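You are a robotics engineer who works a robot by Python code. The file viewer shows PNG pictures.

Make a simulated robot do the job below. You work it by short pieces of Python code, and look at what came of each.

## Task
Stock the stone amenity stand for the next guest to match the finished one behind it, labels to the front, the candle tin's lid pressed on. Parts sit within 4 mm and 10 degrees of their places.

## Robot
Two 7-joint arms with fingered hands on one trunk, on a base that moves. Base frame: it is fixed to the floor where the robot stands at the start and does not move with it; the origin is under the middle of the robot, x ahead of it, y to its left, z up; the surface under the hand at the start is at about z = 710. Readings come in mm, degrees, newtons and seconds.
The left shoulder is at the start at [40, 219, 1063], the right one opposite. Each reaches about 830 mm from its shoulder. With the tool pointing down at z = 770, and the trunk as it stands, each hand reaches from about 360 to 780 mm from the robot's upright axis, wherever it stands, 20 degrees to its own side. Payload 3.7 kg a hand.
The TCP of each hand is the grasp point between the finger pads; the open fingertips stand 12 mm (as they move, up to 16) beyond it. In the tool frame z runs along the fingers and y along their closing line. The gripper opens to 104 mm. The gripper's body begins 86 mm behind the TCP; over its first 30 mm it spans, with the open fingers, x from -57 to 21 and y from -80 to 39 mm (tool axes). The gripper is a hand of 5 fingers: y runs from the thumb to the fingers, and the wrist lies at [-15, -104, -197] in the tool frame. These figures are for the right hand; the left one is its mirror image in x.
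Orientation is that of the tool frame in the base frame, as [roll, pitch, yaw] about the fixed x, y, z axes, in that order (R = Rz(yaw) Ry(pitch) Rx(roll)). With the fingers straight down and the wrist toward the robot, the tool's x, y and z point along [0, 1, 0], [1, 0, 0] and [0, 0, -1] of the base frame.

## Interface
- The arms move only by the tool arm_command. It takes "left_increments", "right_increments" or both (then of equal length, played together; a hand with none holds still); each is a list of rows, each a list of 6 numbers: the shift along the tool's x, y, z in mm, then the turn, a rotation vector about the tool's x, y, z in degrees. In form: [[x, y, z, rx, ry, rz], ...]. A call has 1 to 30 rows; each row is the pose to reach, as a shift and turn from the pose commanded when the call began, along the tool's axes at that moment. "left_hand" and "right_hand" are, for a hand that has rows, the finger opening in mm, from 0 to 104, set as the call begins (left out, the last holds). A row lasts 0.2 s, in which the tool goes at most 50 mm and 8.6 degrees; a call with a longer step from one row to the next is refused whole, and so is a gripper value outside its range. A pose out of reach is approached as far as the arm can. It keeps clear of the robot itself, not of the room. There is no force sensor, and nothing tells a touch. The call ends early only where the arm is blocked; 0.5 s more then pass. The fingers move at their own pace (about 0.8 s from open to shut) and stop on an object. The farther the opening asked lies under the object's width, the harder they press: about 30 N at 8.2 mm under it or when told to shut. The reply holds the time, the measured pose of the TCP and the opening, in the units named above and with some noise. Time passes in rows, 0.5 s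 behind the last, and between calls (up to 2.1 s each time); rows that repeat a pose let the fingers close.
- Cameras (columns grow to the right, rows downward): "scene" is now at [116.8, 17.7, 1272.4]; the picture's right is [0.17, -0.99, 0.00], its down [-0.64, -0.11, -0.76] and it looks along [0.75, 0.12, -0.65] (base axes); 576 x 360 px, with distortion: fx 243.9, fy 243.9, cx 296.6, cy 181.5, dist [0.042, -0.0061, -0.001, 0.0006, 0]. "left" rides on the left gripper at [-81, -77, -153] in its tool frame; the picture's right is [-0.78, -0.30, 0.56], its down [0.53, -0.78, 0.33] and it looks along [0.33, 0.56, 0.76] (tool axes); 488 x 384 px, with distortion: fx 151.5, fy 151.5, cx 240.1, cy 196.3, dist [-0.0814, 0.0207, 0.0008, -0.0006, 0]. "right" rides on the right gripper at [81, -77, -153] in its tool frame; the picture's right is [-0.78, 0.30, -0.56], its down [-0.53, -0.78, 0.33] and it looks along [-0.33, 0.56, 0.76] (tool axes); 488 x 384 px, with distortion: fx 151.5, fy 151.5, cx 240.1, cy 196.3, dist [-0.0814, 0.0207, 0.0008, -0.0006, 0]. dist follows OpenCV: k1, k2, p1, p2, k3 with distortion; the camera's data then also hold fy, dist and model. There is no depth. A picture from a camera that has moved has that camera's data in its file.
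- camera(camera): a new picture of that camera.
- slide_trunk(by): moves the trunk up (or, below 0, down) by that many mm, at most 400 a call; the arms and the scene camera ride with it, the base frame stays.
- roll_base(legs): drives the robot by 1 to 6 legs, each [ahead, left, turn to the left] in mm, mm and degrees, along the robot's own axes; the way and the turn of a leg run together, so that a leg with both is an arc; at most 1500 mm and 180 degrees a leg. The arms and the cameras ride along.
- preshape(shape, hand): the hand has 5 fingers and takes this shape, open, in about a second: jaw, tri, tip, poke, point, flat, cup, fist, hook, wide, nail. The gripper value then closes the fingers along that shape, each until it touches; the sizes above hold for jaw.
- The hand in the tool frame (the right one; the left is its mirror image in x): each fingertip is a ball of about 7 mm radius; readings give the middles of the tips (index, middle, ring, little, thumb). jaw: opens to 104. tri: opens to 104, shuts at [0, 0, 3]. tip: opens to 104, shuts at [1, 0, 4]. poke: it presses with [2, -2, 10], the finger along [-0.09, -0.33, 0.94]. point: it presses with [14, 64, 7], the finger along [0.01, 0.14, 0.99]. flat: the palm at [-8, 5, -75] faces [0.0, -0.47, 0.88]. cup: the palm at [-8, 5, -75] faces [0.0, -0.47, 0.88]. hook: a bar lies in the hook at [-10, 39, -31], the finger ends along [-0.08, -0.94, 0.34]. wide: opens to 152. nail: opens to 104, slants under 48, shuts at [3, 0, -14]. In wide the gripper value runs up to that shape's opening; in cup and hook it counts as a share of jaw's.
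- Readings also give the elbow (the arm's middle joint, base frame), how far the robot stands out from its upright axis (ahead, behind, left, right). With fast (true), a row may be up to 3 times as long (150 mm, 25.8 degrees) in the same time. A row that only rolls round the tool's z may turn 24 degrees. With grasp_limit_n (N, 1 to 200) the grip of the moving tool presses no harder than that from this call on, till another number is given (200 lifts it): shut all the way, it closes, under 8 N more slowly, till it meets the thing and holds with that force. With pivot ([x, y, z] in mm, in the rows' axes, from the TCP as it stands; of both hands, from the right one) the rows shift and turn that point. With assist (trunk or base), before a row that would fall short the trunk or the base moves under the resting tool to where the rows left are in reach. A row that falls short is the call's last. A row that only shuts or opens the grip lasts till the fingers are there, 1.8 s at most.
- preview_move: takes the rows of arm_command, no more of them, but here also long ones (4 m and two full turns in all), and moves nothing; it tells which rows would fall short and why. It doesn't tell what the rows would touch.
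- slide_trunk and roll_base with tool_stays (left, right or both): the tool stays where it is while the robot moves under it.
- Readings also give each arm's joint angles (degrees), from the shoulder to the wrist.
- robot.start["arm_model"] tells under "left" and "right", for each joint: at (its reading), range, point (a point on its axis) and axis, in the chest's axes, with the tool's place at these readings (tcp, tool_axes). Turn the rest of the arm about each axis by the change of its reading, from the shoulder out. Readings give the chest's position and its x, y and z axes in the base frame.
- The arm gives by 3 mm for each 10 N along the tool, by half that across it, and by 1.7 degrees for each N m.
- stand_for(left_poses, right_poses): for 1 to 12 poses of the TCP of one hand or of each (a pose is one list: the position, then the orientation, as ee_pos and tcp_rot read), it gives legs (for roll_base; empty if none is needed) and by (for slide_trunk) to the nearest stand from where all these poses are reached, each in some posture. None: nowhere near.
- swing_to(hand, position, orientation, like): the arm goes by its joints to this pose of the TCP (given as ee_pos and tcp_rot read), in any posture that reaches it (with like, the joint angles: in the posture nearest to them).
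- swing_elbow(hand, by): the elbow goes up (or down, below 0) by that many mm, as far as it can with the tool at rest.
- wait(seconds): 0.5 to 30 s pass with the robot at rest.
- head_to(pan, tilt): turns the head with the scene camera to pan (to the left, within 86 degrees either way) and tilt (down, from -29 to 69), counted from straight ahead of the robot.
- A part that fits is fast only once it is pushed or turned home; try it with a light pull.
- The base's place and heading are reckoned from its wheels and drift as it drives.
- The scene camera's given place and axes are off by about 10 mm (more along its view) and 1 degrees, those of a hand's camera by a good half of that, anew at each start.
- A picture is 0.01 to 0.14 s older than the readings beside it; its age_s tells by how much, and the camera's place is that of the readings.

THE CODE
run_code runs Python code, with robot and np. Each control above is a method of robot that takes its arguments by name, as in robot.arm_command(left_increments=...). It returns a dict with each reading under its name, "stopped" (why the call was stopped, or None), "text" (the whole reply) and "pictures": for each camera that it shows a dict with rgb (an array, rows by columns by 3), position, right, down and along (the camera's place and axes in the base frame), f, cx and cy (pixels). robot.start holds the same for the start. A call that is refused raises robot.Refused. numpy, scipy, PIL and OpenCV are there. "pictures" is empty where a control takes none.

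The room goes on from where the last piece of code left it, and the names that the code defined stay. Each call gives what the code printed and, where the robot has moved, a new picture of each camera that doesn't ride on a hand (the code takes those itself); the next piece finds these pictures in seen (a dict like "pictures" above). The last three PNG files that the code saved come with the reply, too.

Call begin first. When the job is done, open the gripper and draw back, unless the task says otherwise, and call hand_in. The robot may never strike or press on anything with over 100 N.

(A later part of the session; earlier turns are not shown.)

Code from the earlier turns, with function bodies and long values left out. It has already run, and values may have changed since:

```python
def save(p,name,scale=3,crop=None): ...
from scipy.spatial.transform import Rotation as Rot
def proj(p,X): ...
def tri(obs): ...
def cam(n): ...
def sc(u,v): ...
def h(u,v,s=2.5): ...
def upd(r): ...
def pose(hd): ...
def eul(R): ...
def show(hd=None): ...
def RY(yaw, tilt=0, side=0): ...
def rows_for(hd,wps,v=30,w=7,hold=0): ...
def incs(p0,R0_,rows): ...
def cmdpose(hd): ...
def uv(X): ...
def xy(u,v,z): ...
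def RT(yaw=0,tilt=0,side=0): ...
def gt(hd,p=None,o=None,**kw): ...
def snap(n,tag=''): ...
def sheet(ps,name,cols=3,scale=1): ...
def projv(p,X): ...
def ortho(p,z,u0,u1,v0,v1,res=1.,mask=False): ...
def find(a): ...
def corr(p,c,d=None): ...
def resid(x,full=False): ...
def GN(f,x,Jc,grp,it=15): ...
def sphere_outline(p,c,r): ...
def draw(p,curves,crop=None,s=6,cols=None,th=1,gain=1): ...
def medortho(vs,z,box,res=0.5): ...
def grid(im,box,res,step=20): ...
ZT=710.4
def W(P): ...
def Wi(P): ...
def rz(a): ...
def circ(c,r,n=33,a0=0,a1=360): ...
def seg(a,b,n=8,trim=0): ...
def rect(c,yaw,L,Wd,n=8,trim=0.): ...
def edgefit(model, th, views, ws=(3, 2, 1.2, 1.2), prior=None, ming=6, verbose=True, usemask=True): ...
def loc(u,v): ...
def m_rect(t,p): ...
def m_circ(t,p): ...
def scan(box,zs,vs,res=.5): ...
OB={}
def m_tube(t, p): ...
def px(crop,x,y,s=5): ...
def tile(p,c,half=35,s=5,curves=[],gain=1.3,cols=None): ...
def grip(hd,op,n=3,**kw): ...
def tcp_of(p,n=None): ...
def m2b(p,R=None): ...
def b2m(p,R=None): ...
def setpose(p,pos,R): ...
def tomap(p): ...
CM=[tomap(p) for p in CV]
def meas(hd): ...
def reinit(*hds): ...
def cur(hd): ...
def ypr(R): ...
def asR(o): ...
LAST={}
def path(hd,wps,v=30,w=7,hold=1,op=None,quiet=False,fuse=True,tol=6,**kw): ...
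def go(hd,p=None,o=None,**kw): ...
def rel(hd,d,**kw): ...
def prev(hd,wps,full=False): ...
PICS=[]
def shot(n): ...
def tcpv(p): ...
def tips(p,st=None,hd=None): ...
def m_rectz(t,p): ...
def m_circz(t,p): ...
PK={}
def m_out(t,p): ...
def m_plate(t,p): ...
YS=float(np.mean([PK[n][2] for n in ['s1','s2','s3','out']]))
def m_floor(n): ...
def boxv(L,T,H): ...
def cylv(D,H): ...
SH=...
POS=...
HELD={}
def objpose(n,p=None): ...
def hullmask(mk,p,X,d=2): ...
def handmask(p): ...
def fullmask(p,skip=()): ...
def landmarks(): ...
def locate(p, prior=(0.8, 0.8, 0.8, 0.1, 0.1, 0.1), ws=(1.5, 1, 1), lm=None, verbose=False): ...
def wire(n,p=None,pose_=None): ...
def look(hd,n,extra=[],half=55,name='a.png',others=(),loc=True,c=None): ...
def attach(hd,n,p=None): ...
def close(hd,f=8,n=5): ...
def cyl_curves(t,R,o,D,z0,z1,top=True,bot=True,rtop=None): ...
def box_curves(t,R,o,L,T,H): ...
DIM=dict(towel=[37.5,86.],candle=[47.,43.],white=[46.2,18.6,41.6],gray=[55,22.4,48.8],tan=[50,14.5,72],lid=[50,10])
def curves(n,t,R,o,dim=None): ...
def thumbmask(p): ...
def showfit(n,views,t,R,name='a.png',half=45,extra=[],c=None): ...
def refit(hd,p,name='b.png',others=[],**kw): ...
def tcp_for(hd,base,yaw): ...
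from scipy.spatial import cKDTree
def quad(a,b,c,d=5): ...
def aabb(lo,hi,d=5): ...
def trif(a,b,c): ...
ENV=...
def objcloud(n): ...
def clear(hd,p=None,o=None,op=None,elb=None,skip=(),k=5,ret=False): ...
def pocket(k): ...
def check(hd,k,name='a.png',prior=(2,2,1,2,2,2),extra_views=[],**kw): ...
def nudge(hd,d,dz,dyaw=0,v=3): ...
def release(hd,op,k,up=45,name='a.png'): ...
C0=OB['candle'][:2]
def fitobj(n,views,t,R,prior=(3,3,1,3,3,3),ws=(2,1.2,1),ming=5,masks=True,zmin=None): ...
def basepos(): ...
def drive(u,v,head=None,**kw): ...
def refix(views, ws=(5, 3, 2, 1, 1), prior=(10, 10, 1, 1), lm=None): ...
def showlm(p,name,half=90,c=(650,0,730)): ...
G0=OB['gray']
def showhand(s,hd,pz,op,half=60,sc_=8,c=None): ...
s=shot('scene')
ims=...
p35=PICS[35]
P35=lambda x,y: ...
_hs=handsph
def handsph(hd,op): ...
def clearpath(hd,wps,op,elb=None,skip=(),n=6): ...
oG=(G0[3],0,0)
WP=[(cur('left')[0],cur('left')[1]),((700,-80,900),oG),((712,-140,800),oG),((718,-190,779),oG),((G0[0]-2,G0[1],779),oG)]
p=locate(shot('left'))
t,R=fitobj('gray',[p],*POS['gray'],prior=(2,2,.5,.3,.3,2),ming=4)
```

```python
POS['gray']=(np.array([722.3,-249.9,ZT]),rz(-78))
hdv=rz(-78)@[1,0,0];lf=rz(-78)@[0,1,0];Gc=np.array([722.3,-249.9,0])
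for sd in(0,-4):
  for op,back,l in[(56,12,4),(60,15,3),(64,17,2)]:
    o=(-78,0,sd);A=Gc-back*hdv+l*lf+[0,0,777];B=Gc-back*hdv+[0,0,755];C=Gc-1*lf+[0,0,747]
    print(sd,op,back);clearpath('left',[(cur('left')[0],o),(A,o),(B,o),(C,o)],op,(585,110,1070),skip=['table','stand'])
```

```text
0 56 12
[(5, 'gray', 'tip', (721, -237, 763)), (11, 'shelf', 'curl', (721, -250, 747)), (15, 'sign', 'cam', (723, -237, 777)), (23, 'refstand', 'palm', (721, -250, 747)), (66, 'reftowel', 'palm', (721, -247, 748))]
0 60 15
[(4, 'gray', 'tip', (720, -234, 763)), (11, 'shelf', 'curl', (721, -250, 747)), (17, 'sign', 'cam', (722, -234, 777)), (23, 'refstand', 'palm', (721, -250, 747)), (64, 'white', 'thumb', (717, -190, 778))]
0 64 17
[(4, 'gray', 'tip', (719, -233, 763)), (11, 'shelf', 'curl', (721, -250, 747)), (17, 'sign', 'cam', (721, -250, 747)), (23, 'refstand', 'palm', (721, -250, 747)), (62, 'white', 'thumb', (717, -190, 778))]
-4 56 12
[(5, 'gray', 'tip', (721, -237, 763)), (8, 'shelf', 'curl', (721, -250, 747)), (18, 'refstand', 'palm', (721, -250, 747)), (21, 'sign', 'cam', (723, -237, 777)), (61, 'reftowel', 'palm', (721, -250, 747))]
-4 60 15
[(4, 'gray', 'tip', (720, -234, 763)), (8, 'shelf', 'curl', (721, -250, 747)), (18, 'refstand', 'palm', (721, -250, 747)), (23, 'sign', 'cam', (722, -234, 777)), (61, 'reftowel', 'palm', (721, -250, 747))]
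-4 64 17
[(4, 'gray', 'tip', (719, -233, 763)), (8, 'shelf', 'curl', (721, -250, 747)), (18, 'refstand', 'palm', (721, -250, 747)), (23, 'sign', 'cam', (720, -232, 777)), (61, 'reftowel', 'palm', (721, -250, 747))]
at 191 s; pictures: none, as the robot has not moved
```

```python
o=(-78,0,0);A=Gc-13*hdv+3*lf+[0,0,778];B=Gc-11*hdv+[0,0,757];C=Gc-.5*lf+[0,0,747]
grip('left',60,2)
go('left',A,o,v=8,hold=2);p=locate(shot('left'));print(tcpv(p)[0])
path('left',[(B,o),(C,o)],v=5,hold=2);grip('left',34,2);clear('left')
p=locate(shot('left'));print(tcpv(p)[0]);t,R=fitobj('gray',[p],*POS['gray'],prior=(2,2,.5,.3,.3,2),ming=4);showfit('gray',[p,shot('scene')],t,R,'a.png',extra=[sphere_outline(p,k,7) for k in tips(p)])
```

```text
left at [ 721.17 -238.17  777.86] [-77.82  -0.1   -0.1 ] err [-1.36 -1.61 -0.14] 0.23 open 58.2 elb [ 582.  113. 1071.]
[ 721.69 -237.01  777.18]
left at [ 721.62 -250.99  747.08] [-77.79  -0.08  -0.1 ] err [-0.19 -0.98  0.08] 0.25 open 58.2 elb [ 570.   88. 1056.]
clear [(6, 'gray', 'tip'), (11, 'shelf', 'curl'), (17, 'sign', 'cam'), (23, 'refstand', 'palm'), (26, 'table', 'tip')]
[ 722.16 -250.3   746.52]
[-0.7   0.52 -0.03  0.07 -0.02 -0.39] n 56 med 0.057
at 197 s; pictures: scene, a.png
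```

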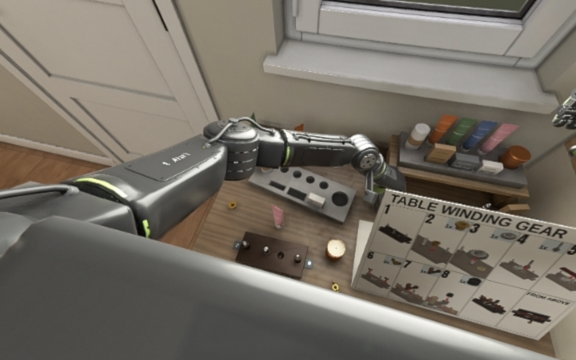

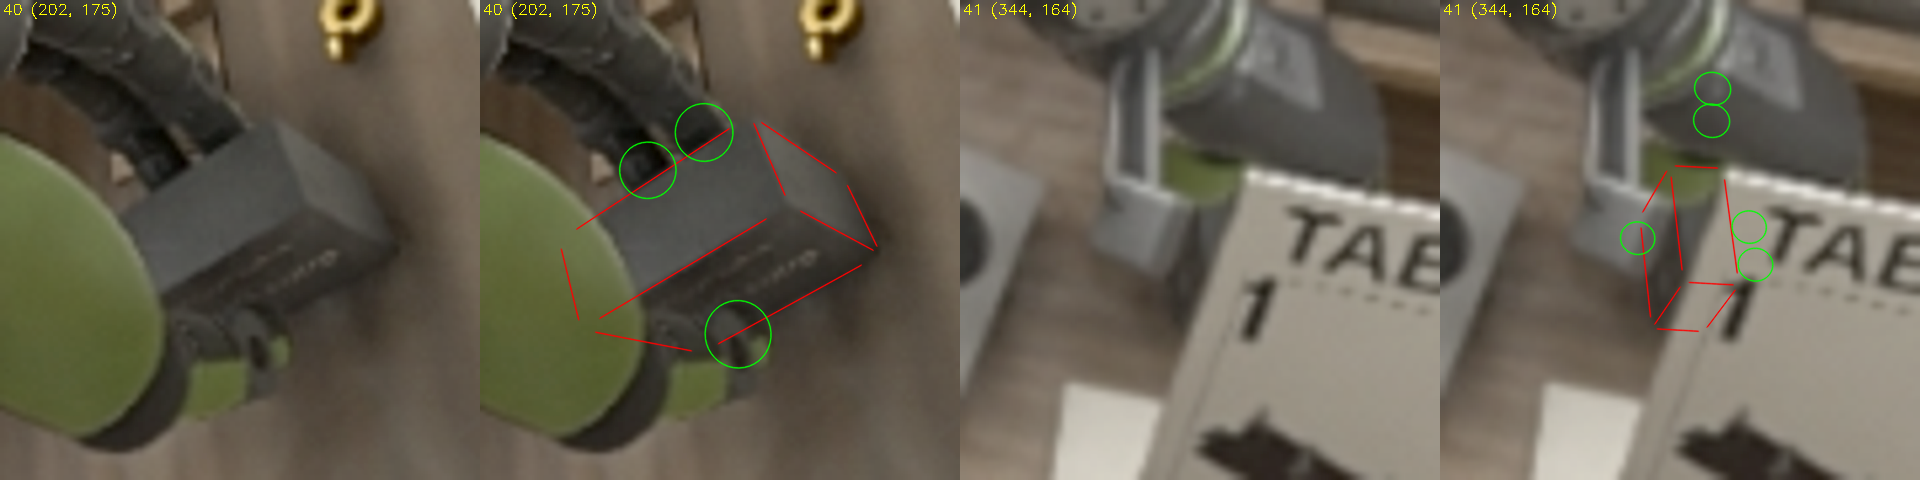

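```python
POS['gray']=(t,R)
close('left',12)
p1=locate(shot('left'));attach('left','gray',p1);refit('left',p1,ming=4)
c,_=cur('left')
path('left',[(c+[0,2,8],None),(c+[0,30,20],None),(c+[0,42,45],None),(c+[0,70,68],None)],v=8)
p2=locate(shot('left'));t,R=refit('left',p2,ming=4);showfit('gray',[p1,p2],t,R,'b.png')
S2=PK['s2'];tg=tcp_for('left',(*S2[:2],778),YS)
clearpath('left',[cur('left'),((700,-70,815),cur('left')[1]),tg,tcp_for('left',(*S2[:2],721),YS)],36,(520,200,1100))
path('left',[((700,-70,815),None),tg],v=15,w=5,hold=2)
go('left',*tcp_for('left',(*S2[:2],755),YS),v=8,hold=2)
go('left',*tcp_for('left',(*S2[:2],740),YS),v=5,hold=2);clear('left')
d,t,R=check('left','s2',ming=4)
```

```text
open 18.5 [[-9.4, 16.5, 4.2], [8.7, 16.8, 3.9], [-0.3, -16.1, 2.9]]
[ 1.21  0.1  -0.21  0.91  0.2   1.04] n 54 med 0.058
obj base [ 722.68 -248.65  710.17] tilt/yaw [  0.03   0.99 -77.36] in tool [-0.27 -1.42 34.22]
left at [ 720.28 -179.4   814.51] [-77.79  -0.03  -0.05] err [-1.48  0.85 -0.52] 0.16 open 18.5 elb [ 583.  177. 1098.]
[ 0.17 -0.15 -0.55 -0.15  0.35  0.39] n 53 med 0.054
obj base [ 720.19 -178.16  780.22] tilt/yaw [ -0.32   0.87 -76.9 ] in tool [-0.38 -1.19 34.77]
[(10, 'stand', 'tip', (679, -3, 755)), (29, 'white', 'tip', (679, -3, 767)), (34, 'pink', 'flange', (679, -3, 755)), (35, 'table', 'tip', (679, -3, 755)), (54, 'towel', 'curl', (679, -3, 755))]
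left at [679.56  -2.1  814.33] [-11.86   0.99   0.55] err [0.39 1.35 1.54] 0.38 open 18.2 elb [ 469.  305. 1044.]
left at [679.96  -3.9  790.08] [-11.9    0.96   0.58] err [ 0.8  -0.45  0.3 ] 0.42 open 18.3 elb [ 467.  301. 1036.]
left at [680.05  -2.47 774.1 ] [-11.52   0.76   0.52] err [ 0.89  0.97 -0.68] 0.25 open 18.7 elb [ 463.  297. 1029.]
clear [(28, 'stand', 'tip'), (28, 'white', 'tip'), (49, 'pink', 'flange'), (53, 'table', 'tip'), (56, 'towel', 'curl')]
[-0.42 -0.12 -0.27  0.6  -0.23 -0.51] n 53 med 0.08
obj base [679.23  -2.76 740.84] tilt/yaw [  0.83   0.41 -10.98] in tool [-0.17 -1.51 35.03]
to pocket [-0.79 -0.73] yaw err -0.2353098082423024 base z 740.8392677653432 open 18.7
at 210 s; pictures: scene, b.png, a.png
```

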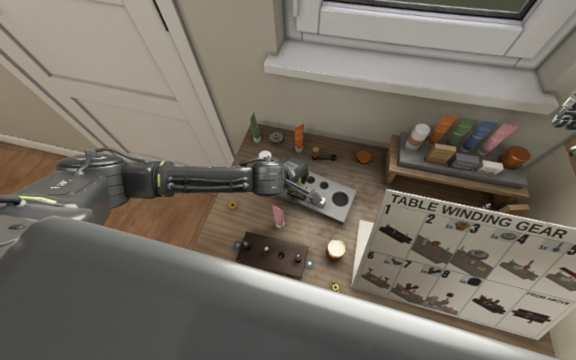

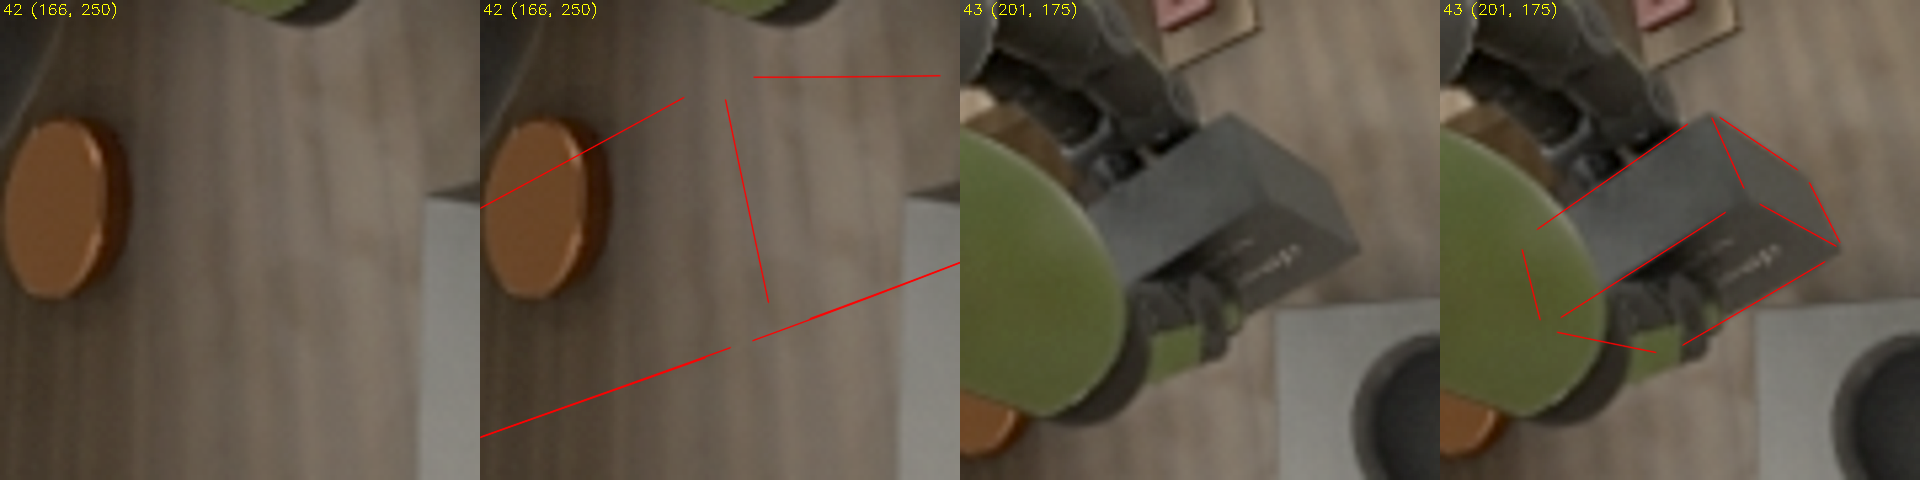

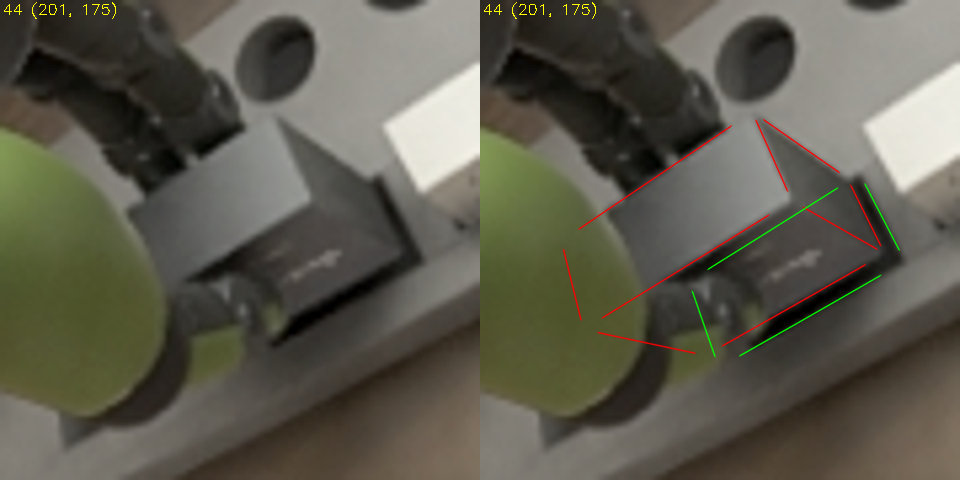

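```python
def insert(hd,k,d,t,zf=721.,**kw):
    pr=(1,1,.5,1,1,1)
    nudge(hd,d*.7,737.5-t[2]);d,t,R=check(hd,k,'a.png',prior=pr,**kw)
    for i in range(3):
        if np.linalg.norm(d)<1.3: break
        nudge(hd,d*.6,0);d,t,R=check(hd,k,'a.png',prior=pr,**kw)
    else: raise RuntimeError('not aligned')
    nudge(hd,d*.5,-7);d,t,R=check(hd,k,'a.png',prior=pr,**kw)
    if LAST['e'][2]>2.8: raise RuntimeError('caught')
    nudge(hd,d*.3,zf-t[2]);d,t,R=check(hd,k,'b.png',prior=pr,**kw)
    return d,t,R
d,t,R=insert('left','s2',d,t,ming=4)
def release(hd,op,k,up=45,name='c.png',**kw):
    n=HELD[hd][0];grip(hd,op,4);HELD.pop(hd)
    POS[n]=(np.array([*PK[k][:2],720.3]),rz(YS))
    p1=locate(shot(hd));rel(hd,(0,0,up),v=10,fuse=False);p2=locate(shot(hd))
    t,R=fitobj(n,[p1,p2],*POS[n],prior=(2,2,2,.2,.2,3),**kw);POS[n]=(t,R)
    print('placed',n,t,'off',t[:2]-PK[k][:2],Rot.from_matrix(R).as_euler('xyz',degrees=True)-[0,0,YS]);showfit(n,[p1,p2],t,R,name,extra=pocket(k))
if t[2]<723.5: release('left',40,'s2',ming=4)
```

```text
left at [679.62  -3.95 771.28] [-11.56   0.83   0.57] err [ 0.79 -0.23  0.  ] 0.22 open 18.8 elb [ 459.  298. 1024.]
[-0.09  0.06 -0.08 -0.16 -0.27  0.05] n 55 med 0.094
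obj base [678.13  -4.05 736.68] tilt/yaw [  0.83  -0.43 -10.93] in tool [-0.19 -1.42 35.12]
to pocket [0.31 0.55] yaw err -0.18760261850591142 base z 736.6787198855617 open 18.8
left at [677.49  -2.14 764.03] [-11.49   0.75   0.58] err [-1.5   1.3  -0.24] 0.25 open 18.8 elb [ 459.  294. 1025.]
[0.19 0.12 0.01 0.07 0.14 0.18] n 37 med 0.052
obj base [677.23  -2.94 730.37] tilt/yaw [  0.87   0.23 -10.71] in tool [-0.01 -1.35 35.11]
to pocket [ 1.21 -0.56] yaw err 0.03042180519813087 base z 730.3704751774792 open 18.8
left at [679.01  -2.46 756.95] [-11.46   0.83   0.47] err [-0.34  1.15  2.04] 0.18 open 18.7 elb [ 459.  291. 1022.]
[ 0.09  0.36  0.01 -0.1   0.02  0.53] n 33 med 0.05
obj base [678.86  -2.96 722.38] tilt/yaw [  0.69  -0.28 -10.2 ] in tool [ 0.3  -1.34 35.1 ]
to pocket [-0.42 -0.54] yaw err 0.5465009148273232 base z 722.3823677778031 open 18.7
left at [678.4   -3.61 800.72] [-11.5    0.78   0.54] err [-0.95 -0.01  0.81] 0.21 open 40.6 elb [ 468.  301. 1040.]
[ 1.18  0.54  0.33  0.09 -0.02 -0.01] n 69 med 0.096
placed gray [679.63  -2.9  720.63] off [1.19 0.59] [ 0.09 -0.   -0.01]
at 217 s; pictures: scene, a.png, b.png, c.png
```

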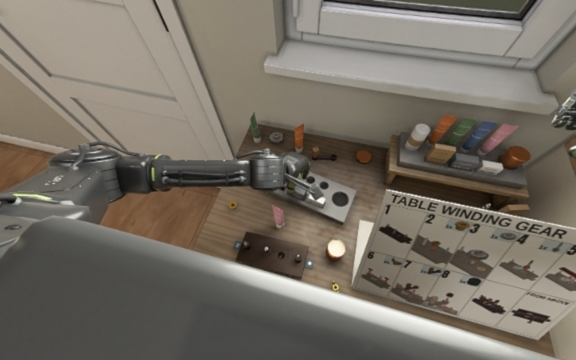

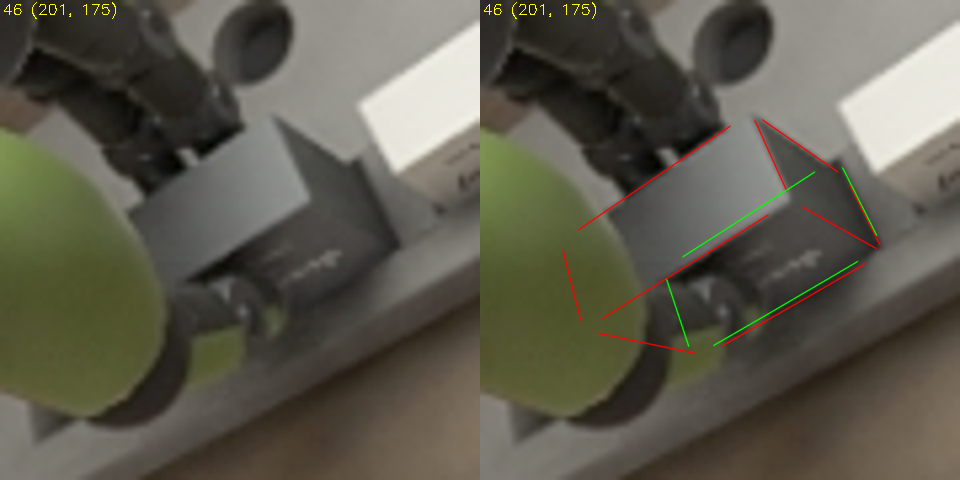

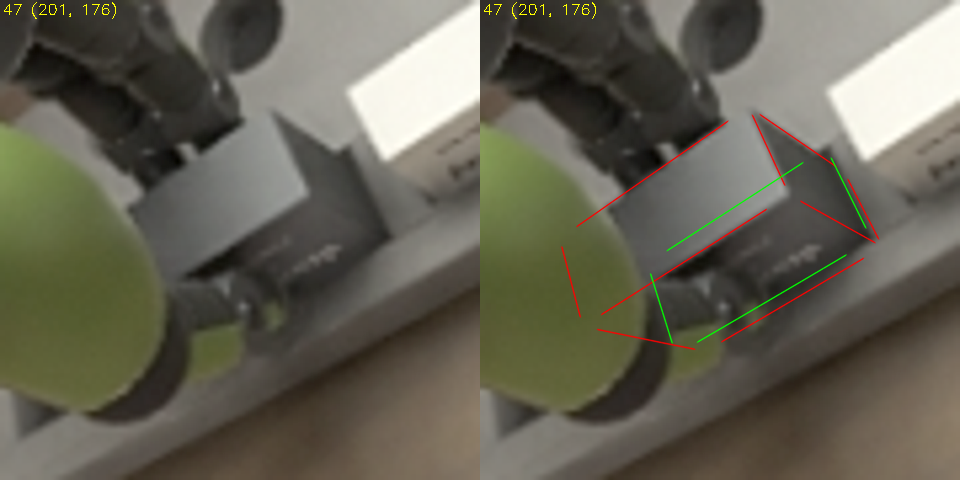

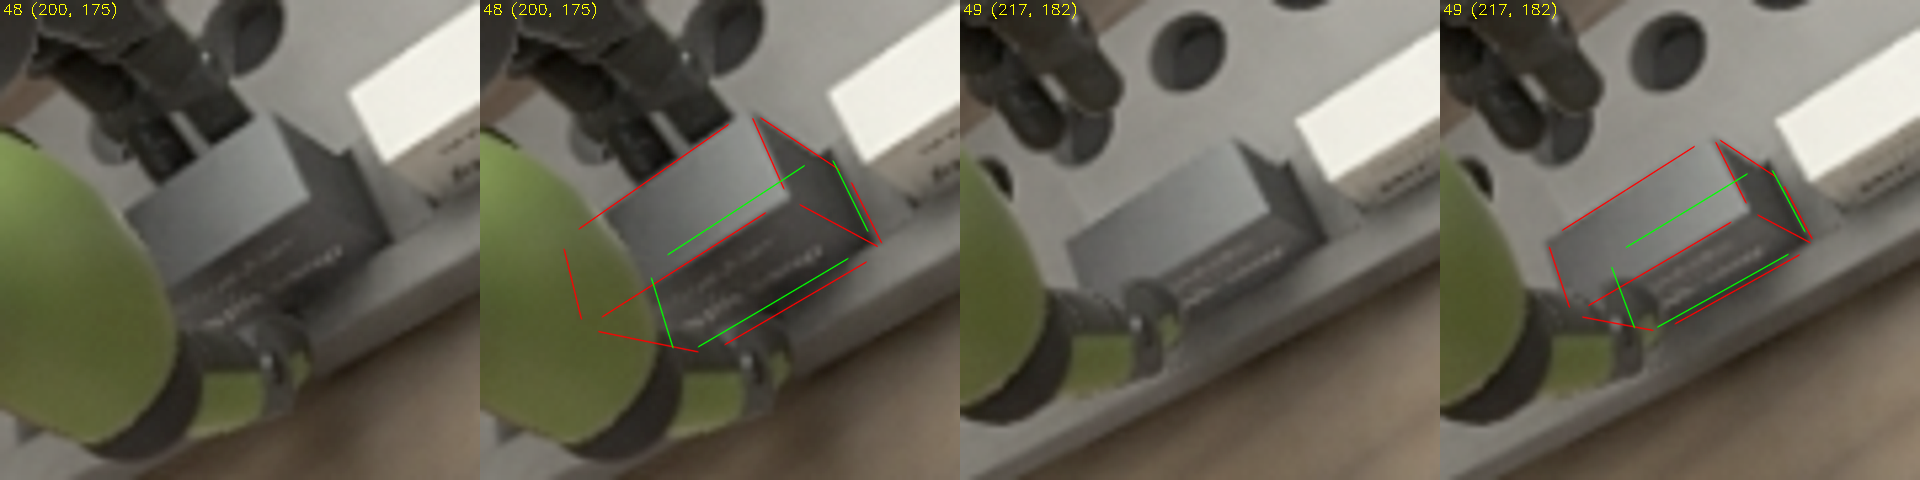

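```python
PC=PK['candle']
for yaw in(-30,-45,-60,-80): print(yaw,clear('left',(*C0,743),(yaw,0,0),66,(420,200,1030),skip=['candle','table'],ret=True)[:4],clear('left',(*PC[:2],753),(yaw,0,0),62,(530,220,1050),skip=['candle','table','stand'],ret=True)[:4])
oC=(-45,0,0)
WP=[cur('left'),((660,-30,860),(-45,0,0)),((570,-110,860),oC),((*C0,800),oC),((*C0,743),oC)]
clearpath('left',WP,66,(430,220,1060),skip=['candle','table'])
prev('left',[(a,asR(b)) for a,b in WP[1:]])
path('left',WP[1:3],v=20,w=5,hold=2,op=68);pa=locate(shot('left'));clear('left')
go('left',*WP[3],v=12,hold=2);pb_=locate(shot('left'));clear('left')
vs=[pa,pb_,PICS[35],PICS[38]]+[CM[i] for i in(8,10,11,13,14,15,16,17,18)]
for p in (pa,pb_): p['mask']=thumbmask(p)
x=edgefit(lambda x,p:cyl_curves(np.array([x[0],x[1],ZT]),np.eye(3),p['position'],x[2],0,40,top=False),[*C0,47.5],vs,(1.5,1,1));DIM['candle']=[x[2],40];C0=x[:2]
cs=[circ([*C0,z],D/2) for z,D in((ZT,x[2]),(751,x[2]),(760,44))]
sheet([tile(q,(*C0,745),40,6,c) for q in(pa,pb_,PICS[35],CM[10]) for c in([],cs)],'a.png',4)
```

```text
-30 [(29, 'sign', 'palm'), (32, 'stand', 'finger'), (58, 'pins', 'thumb'), (69, 'white', 'curl')] [(14, 'white', 'thumb'), (18, 'sign', 'cam'), (69, 'gray', 'curl'), (85, 'shelf', 'finger')]
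-45 [(24, 'sign', 'palm'), (41, 'stand', 'finger'), (49, 'pins', 'thumb'), (72, 'white', 'curl')] [(4, 'white', 'thumb'), (48, 'sign', 'cam'), (63, 'gray', 'thumb'), (84, 'shelf', 'finger')]
-60 [(19, 'sign', 'palm'), (46, 'pins', 'thumb'), (53, 'stand', 'curl'), (78, 'white', 'curl')] [(-2, 'white', 'thumb'), (54, 'gray', 'thumb'), (79, 'sign', 'cam'), (84, 'shelf', 'finger')]
-80 [(11, 'sign', 'finger'), (50, 'pins', 'thumb'), (56, 'stand', 'curl'), (67, 'pink', 'flange')] [(8, 'white', 'thumb'), (47, 'gray', 'thumb'), (90, 'shelf', 'finger'), (95, 'pink', 'cam')]
[(13, 'sign', 'finger', (539, -147, 800)), (32, 'gray', 'tip', (679, -3, 799)), (41, 'stand', 'finger', (539, -147, 743)), (43, 'pink', 'thumb', (675, -8, 811)), (49, 'pins', 'thumb', (539, -147, 754))]
every row is in reach
left at [ 569.11 -109.9   860.61] [-45.2    0.1   -0.09] err [-0.89  0.1   0.61] 0.24 open 68.5 elb [ 503.  268. 1040.]
clear [(45, 'sign', 'finger'), (88, 'pink', 'tip'), (93, 'candle', 'tip'), (98, 'pins', 'tip'), (108, 'white', 'tip')]
left at [ 540.63 -149.05  799.95] [-45.19   0.08  -0.11] err [ 0.74 -1.74 -0.05] 0.24 open 68.5 elb [489. 231. 999.]
clear [(13, 'sign', 'finger'), (33, 'candle', 'tip'), (64, 'pins', 'tip'), (72, 'stand', 'tip'), (79, 'table', 'tip')]
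[ 540.17 -146.8    46.4 ] n 358 med 0.176
at 222 s; pictures: scene, a.png
```

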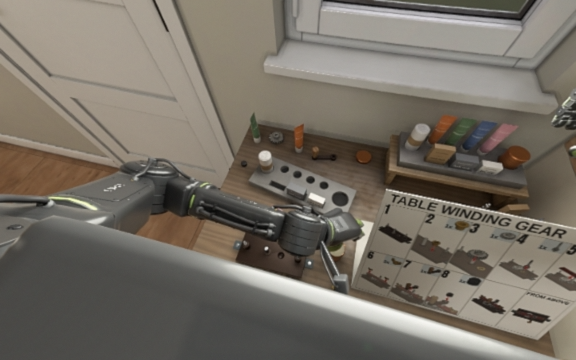

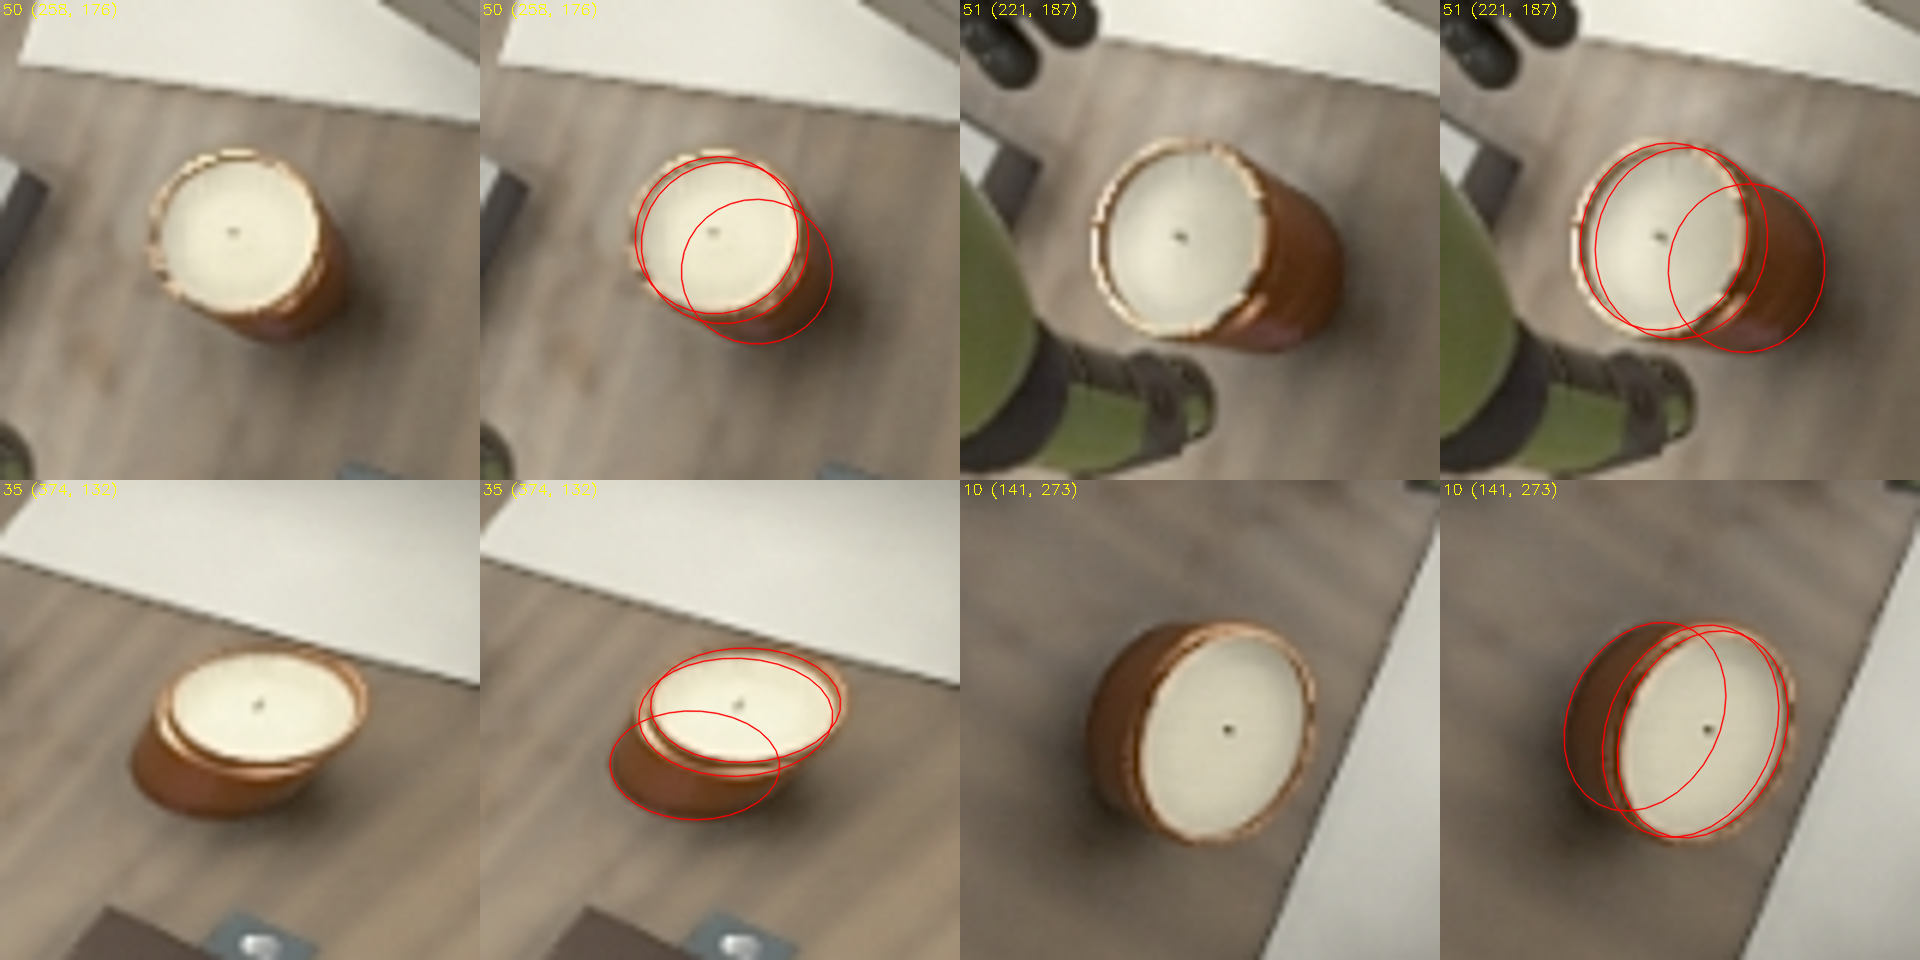

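```python
def rim_curves(t,R,o,H,Do,Di):
    ol=R.T@(o-t);a=np.degrees(np.arctan2(ol[1],ol[0]))
    return [c@R.T+t for c in(circ([0,0,H],Do/2,16,a+100,a+260),circ([0,0,H],Di/2,16,a-75,a+75))]
RIM=edgefit(lambda x,p:rim_curves(np.array([x[0],x[1],ZT]),np.eye(3),p['position'],*x[2:]),[*C0,52,47,43],vs,(1.2,.8,.8))
print('wick',tri([(pa,px((253,176),233,232,6)),(pb_,px((221,187),221,236,6)),(PICS[35],px((371,132),258,226,6)),(CM[10],px((141,273),268,250,6))]))
_cv=curves
def curves(n,t,R,o,dim=None):
    if n=='candle': return cyl_curves(t,R,o,DIM['candle'][0],0,40,top=False)+rim_curves(t,R,o,*RIM[2:])
    return _cv(n,t,R,o,dim)
SH['candle']=cylv(48,53);POS['candle']=(np.array([*C0,ZT]),np.eye(3))
go('left',(*C0,765),oC,v=10,hold=2);go('left',(*C0,743),oC,v=8,hold=2);grip('left',56,2);clear('left')
p=locate(shot('left'));print(tcpv(p)[0]);t,R=fitobj('candle',[p],*POS['candle'],prior=(2,2,.5,.3,.3,.1));POS['candle']=(t,R)
close('left',12)
p1=locate(shot('left'));attach('left','candle',p1);refit('left',p1)
rel('left',(0,0,15),v=5)
p2=locate(shot('left'));t,R=refit('left',p2);showfit('candle',[p2],t,R,'a.png')
```

```text
[ 540.06 -147.28   51.57   41.74   43.92] n 280 med 0.168
wick (array([ 543.19, -145.96,  758.87]), [5.1, 2.7, 1.3, 3.5])
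left at [ 539.4  -146.24  765.69] [-45.2    0.11  -0.11] err [-0.77  0.56  0.69] 0.25 open 68.5 elb [476. 232. 992.]
left at [ 539.8  -146.5   743.66] [-44.65  -0.05  -0.03] err [-0.37  0.3   0.66] 0.35 open 68.5 elb [472. 228. 984.]
clear [(4, 'candle', 'tip'), (22, 'table', 'tip'), (24, 'sign', 'palm'), (43, 'stand', 'finger'), (54, 'pins', 'thumb')]
[ 539.88 -148.59  744.7 ]
[-0.74 -3.   -0.    0.07  0.13 -0.  ] n 32 med 0.145
open 40.1 [[-9.3, 28.5, 3.7], [9.0, 26.0, 4.7], [0.0, -29.1, 2.9]]
[-0.23 -0.73  0.2  -0.58  0.24  0.  ] n 45 med 0.098
obj base [ 538.94 -150.88  710.6 ] tilt/yaw [-0.51  0.38 -0.  ] in tool [-2.29  0.75 34.21]
left at [ 539.74 -146.08  757.93] [-44.68   0.     0.05] err [-0.33  0.65 -0.24] 0.24 open 40.2 elb [471. 227. 988.]
[-0.48 -0.6  -0.11  2.47 -0.6  -0.01] n 47 med 0.073
obj base [ 538.23 -146.1   724.88] tilt/yaw [ 2.04 -0.29 -0.16] in tool [-1.55 -0.08 34.3 ]
at 229 s; pictures: scene, a.png
```

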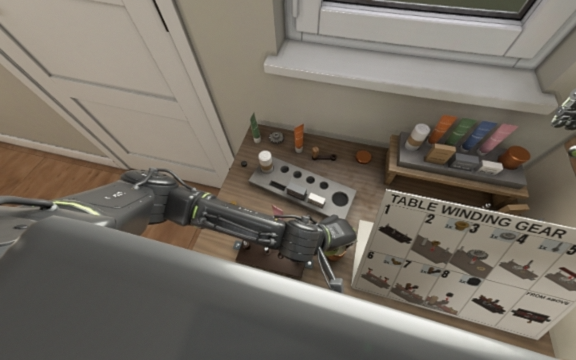

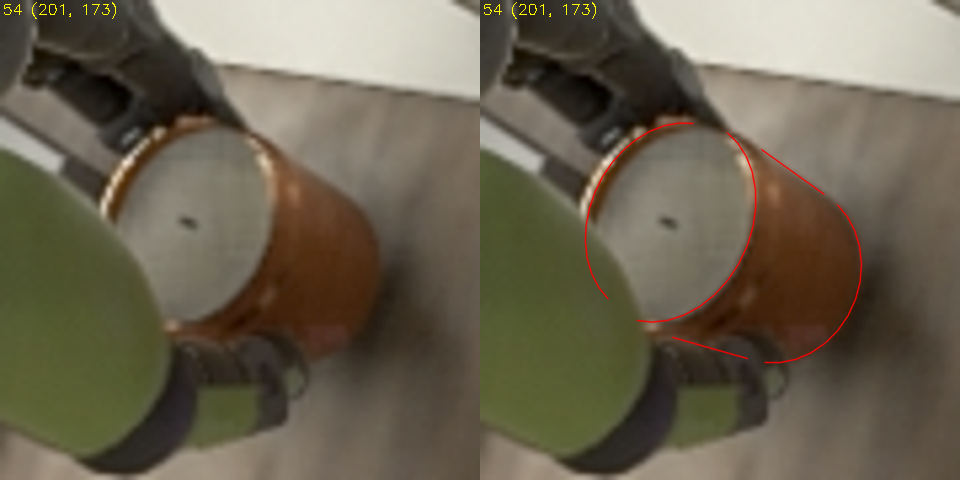

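```python
for yaw in(-85,-95,-105): print(yaw,clear('left',(*PC[:2],754),(yaw,0,0),58,(560,220,1050),skip=['table','stand'],ret=True)[:4])
yc=-50
WP=[cur('left'),((550,-125,790),oC),((600,-115,820),(-55,0,0)),tcp_for('left',(*PC[:2],785),yc),tcp_for('left',(*PC[:2],721),yc)]
print(ypr(WP[-1][1]));clearpath('left',WP,44,(540,220,1040),skip=['table','stand'])
prev('left',[(a,asR(b)) for a,b in WP[1:]])
path('left',WP[1:4],v=12,w=5,hold=2)
go('left',*tcp_for('left',(*PC[:2],755),yc),v=8,hold=2)
go('left',*tcp_for('left',(*PC[:2],740),yc),v=5,hold=2);clear('left')
d,t,R=check('left','candle')
```

```text
-85 [(12, 'white', 'thumb'), (49, 'gray', 'thumb'), (92, 'pink', 'cam'), (93, 'shelf', 'curl')]
-95 [(19, 'white', 'thumb'), (51, 'gray', 'thumb'), (88, 'shelf', 'curl'), (89, 'pink', 'cam')]
-105 [(27, 'white', 'thumb'), (54, 'gray', 'thumb'), (87, 'shelf', 'curl'), (93, 'pink', 'cam')]
[-94.7    1.19  -1.57]
[(21, 'sign', 'palm', (539, -146, 758)), (22, 'white', 'thumb', (698, -133, 755)), (54, 'pins', 'thumb', (545, -133, 777)), (57, 'gray', 'thumb', (698, -133, 755)), (80, 'pink', 'thumb', (600, -115, 820))]
every row is in reach
left at [ 697.92 -134.11  818.59] [-94.77   1.11  -1.87] err [-0.84 -0.85 -0.65] 0.32 open 40.2 elb [ 576.  208. 1107.]
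left at [ 698.69 -132.3   790.06] [-94.64   1.06  -1.76] err [-0.07  0.96  0.82] 0.24 open 39.7 elb [ 572.  204. 1092.]
left at [ 699.26 -132.11  774.18] [-94.58   1.08  -1.73] err [ 0.5   1.15 -0.05] 0.23 open 39.7 elb [ 571.  194. 1085.]
clear [(26, 'white', 'tip'), (28, 'stand', 'tip'), (53, 'table', 'tip'), (62, 'gray', 'thumb'), (89, 'shelf', 'curl')]
[-0.14  0.52  0.09 -0.48  1.71  0.01] n 43 med 0.112
obj base [ 696.09 -132.86  739.73] tilt/yaw [ -1.77   1.05 -49.7 ] in tool [-2.88 -0.16 34.22]
to pocket [ 0.14 -0.82] yaw err -38.955720703986884 base z 739.7311760629303 open 39.7
at 235 s; pictures: scene, a.png
```

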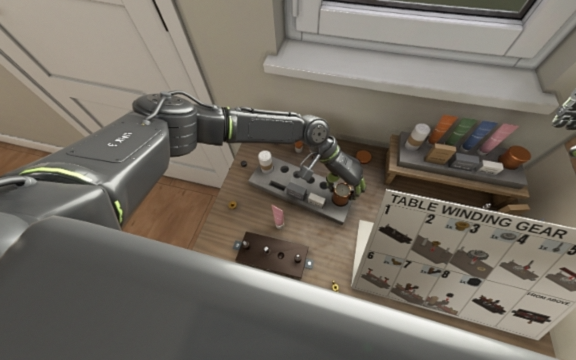

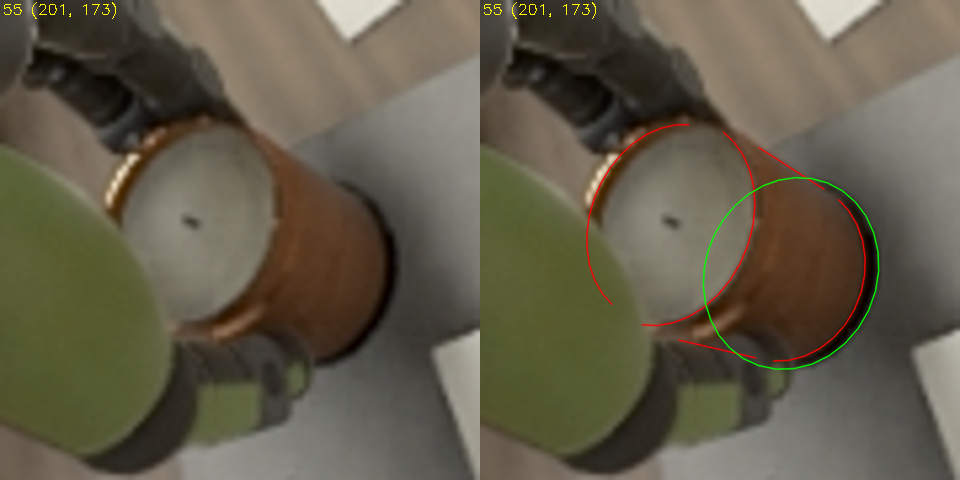

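```python
d,t,R=insert('left','candle',d,t)
if t[2]<723.5: release('left',60,'candle')
```

```text
left at [ 698.51 -134.54  771.14] [-94.63   1.11  -1.78] err [-0.48 -0.99 -0.85] 0.19 open 39.7 elb [ 575.  193. 1083.]
[ 0.07  0.1   0.1   0.18 -0.13 -0.01] n 46 med 0.067
obj base [ 696.15 -133.81  737.25] tilt/yaw [ -1.46   1.08 -49.68] in tool [-2.75 -0.4  34.12]
to pocket [0.08 0.12] yaw err -38.94122121328388 base z 737.2548205738793 open 39.7
left at [ 699.1  -133.17  765.04] [-94.6    1.06  -1.74] err [0.08 0.32 0.05] 0.18 open 40.1 elb [ 572.  191. 1076.]
[ 0.13  0.07  0.    0.09  1.06 -0.  ] n 34 med 0.093
obj base [ 695.76 -133.42  731.23] tilt/yaw [ -2.14   1.84 -49.66] in tool [-3.37 -0.48 34.1 ]
to pocket [ 0.47 -0.27] yaw err -38.9216381140946 base z 731.2344647592522 open 40.1
left at [ 698.79 -134.75  757.38] [-94.59   1.38  -1.49] err [-0.37 -1.18  2.63] 0.26 open 40.9 elb [ 567.  191. 1072.]
[ 0.11 -0.14  0.08 -0.38  0.41  0.01] n 30 med 0.062
obj base [ 695.72 -134.48  722.52] tilt/yaw [ -2.65   1.56 -49.72] in tool [-3.51 -0.06 34.02]
to pocket [0.51 0.79] yaw err -38.97434035786102 base z 722.5188681752384 open 40.9
left at [ 700.23 -134.4   799.16] [-94.6    1.34  -1.36] err [ 1.06 -0.83 -0.6 ] 0.31 open 59.7 elb [ 576.  205. 1098.]
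[-0.02  0.65  1.58 -0.04  1.73  0.13] n 68 med 0.197
placed candle [ 695.01 -133.07  721.9 ] off [-1.23  0.62] [-0.36  1.69  0.12]
at 242 s; pictures: scene, a.png, b.png, c.png
```

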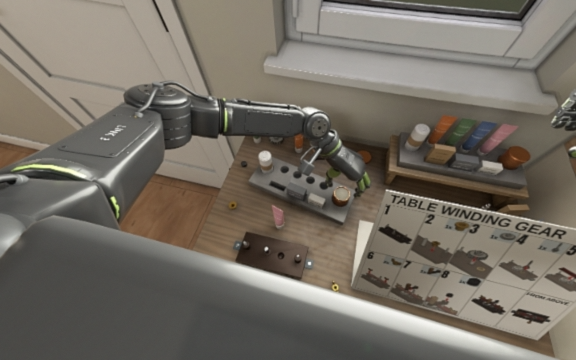

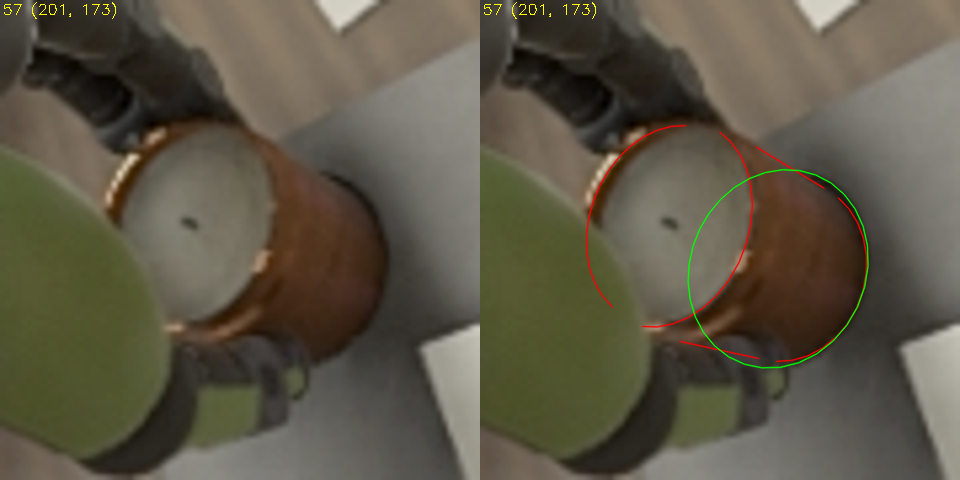

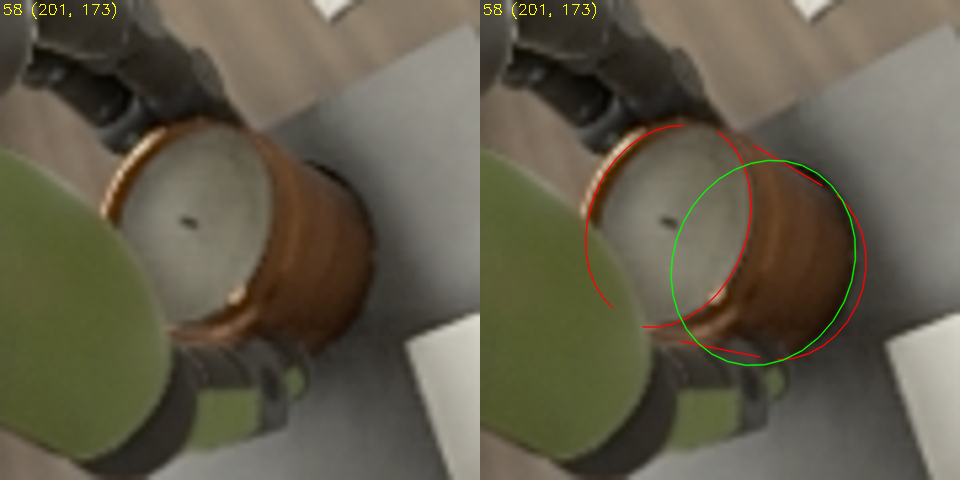

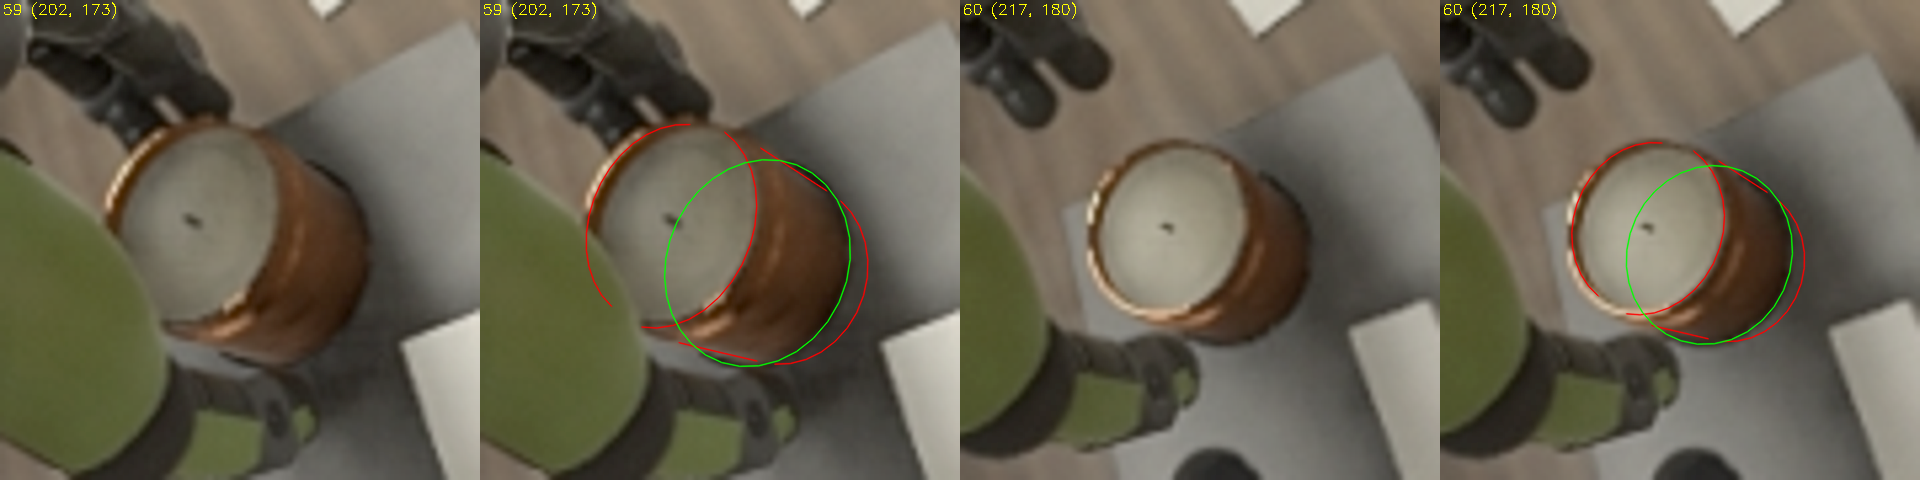

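```python
L0_=OB['lid'][:2]
for yaw in(30,15,0,-15,-30,-45,-60,-90): print(yaw,clear('left',(*L0_,722),(yaw,0,0),62,(580,40,1060),skip=['lid','table'],ret=True)[:4])
cv_=[PICS[59],PICS[60]]
go('left',(700,-100,850),(-85,0,0),v=15,hold=2);cv_.append(locate(shot('left')))
go('left',(760,-80,850),(-45,0,0),v=15,hold=2);cv_.append(locate(shot('left')));clear('left')
prev('left',[((820,-150,820),RY(-15)),((*L0_,770),RY(-15)),((*L0_,722),RY(-15))])
prev('left',[((820,-150,820),RY(-30)),((*L0_,770),RY(-30)),((*L0_,722),RY(-30))])
```

```text
30 [(-12, 'reftowel', 'cam'), (9, 'wall', 'finger'), (19, 'refbox', 'cam'), (22, 'reftubes', 'cam')]
15 [(1, 'reftowel', 'cam'), (5, 'wall', 'finger'), (29, 'refbox', 'cam'), (37, 'refstand', 'cam')]
0 [(5, 'wall', 'finger'), (28, 'reftowel', 'cam'), (37, 'refstand', 'cam'), (42, 'shelf', 'palm')]
-15 [(5, 'wall', 'finger'), (34, 'shelf', 'finger'), (46, 'refstand', 'cam'), (55, 'reftowel', 'cam')]
-30 [(8, 'wall', 'finger'), (21, 'shelf', 'finger'), (49, 'refstand', 'finger'), (68, 'reftowel', 'palm')]
-45 [(8, 'wall', 'palm'), (11, 'shelf', 'finger'), (42, 'refstand', 'finger'), (53, 'sill', 'wrist')]
-60 [(3, 'shelf', 'finger'), (6, 'wall', 'palm'), (30, 'sill', 'wrist'), (37, 'refstand', 'finger')]
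-90 [(-12, 'sill', 'wrist'), (0, 'shelf', 'finger'), (4, 'wall', 'wrist'), (36, 'refstand', 'finger')]
left at [ 698.88 -102.39  849.64] [-85.1    0.34   0.26] err [-1.12 -2.39 -0.36] 0.44 open 59.7 elb [ 571.  251. 1143.]
left at [761.31 -79.55 851.39] [-44.95  -0.22  -0.17] err [1.31 0.45 1.39] 0.28 open 59.7 elb [ 565.  258. 1136.]
clear [(87, 'gray', 'tip'), (88, 'candle', 'tip'), (94, 'white', 'tip'), (99, 'sill', 'palm'), (105, 'stand', 'tip')]
left hand would fall short: row 3 (row 3: the arm is stretched; short by 27.0 mm and 0.0 degrees; the last pose is in reach with the trunk moved by -150.0 mm; with assist the robot looks for a place from which the rows are in reach)
left hand would fall short: row 3 (row 3: the arm is stretched; short by 31.0 mm and 0.0 degrees; the last pose is in reach with the trunk moved by -150.0 mm; with assist the robot looks for a place from which the rows are in reach)
at 245 s; pictures: scene
```

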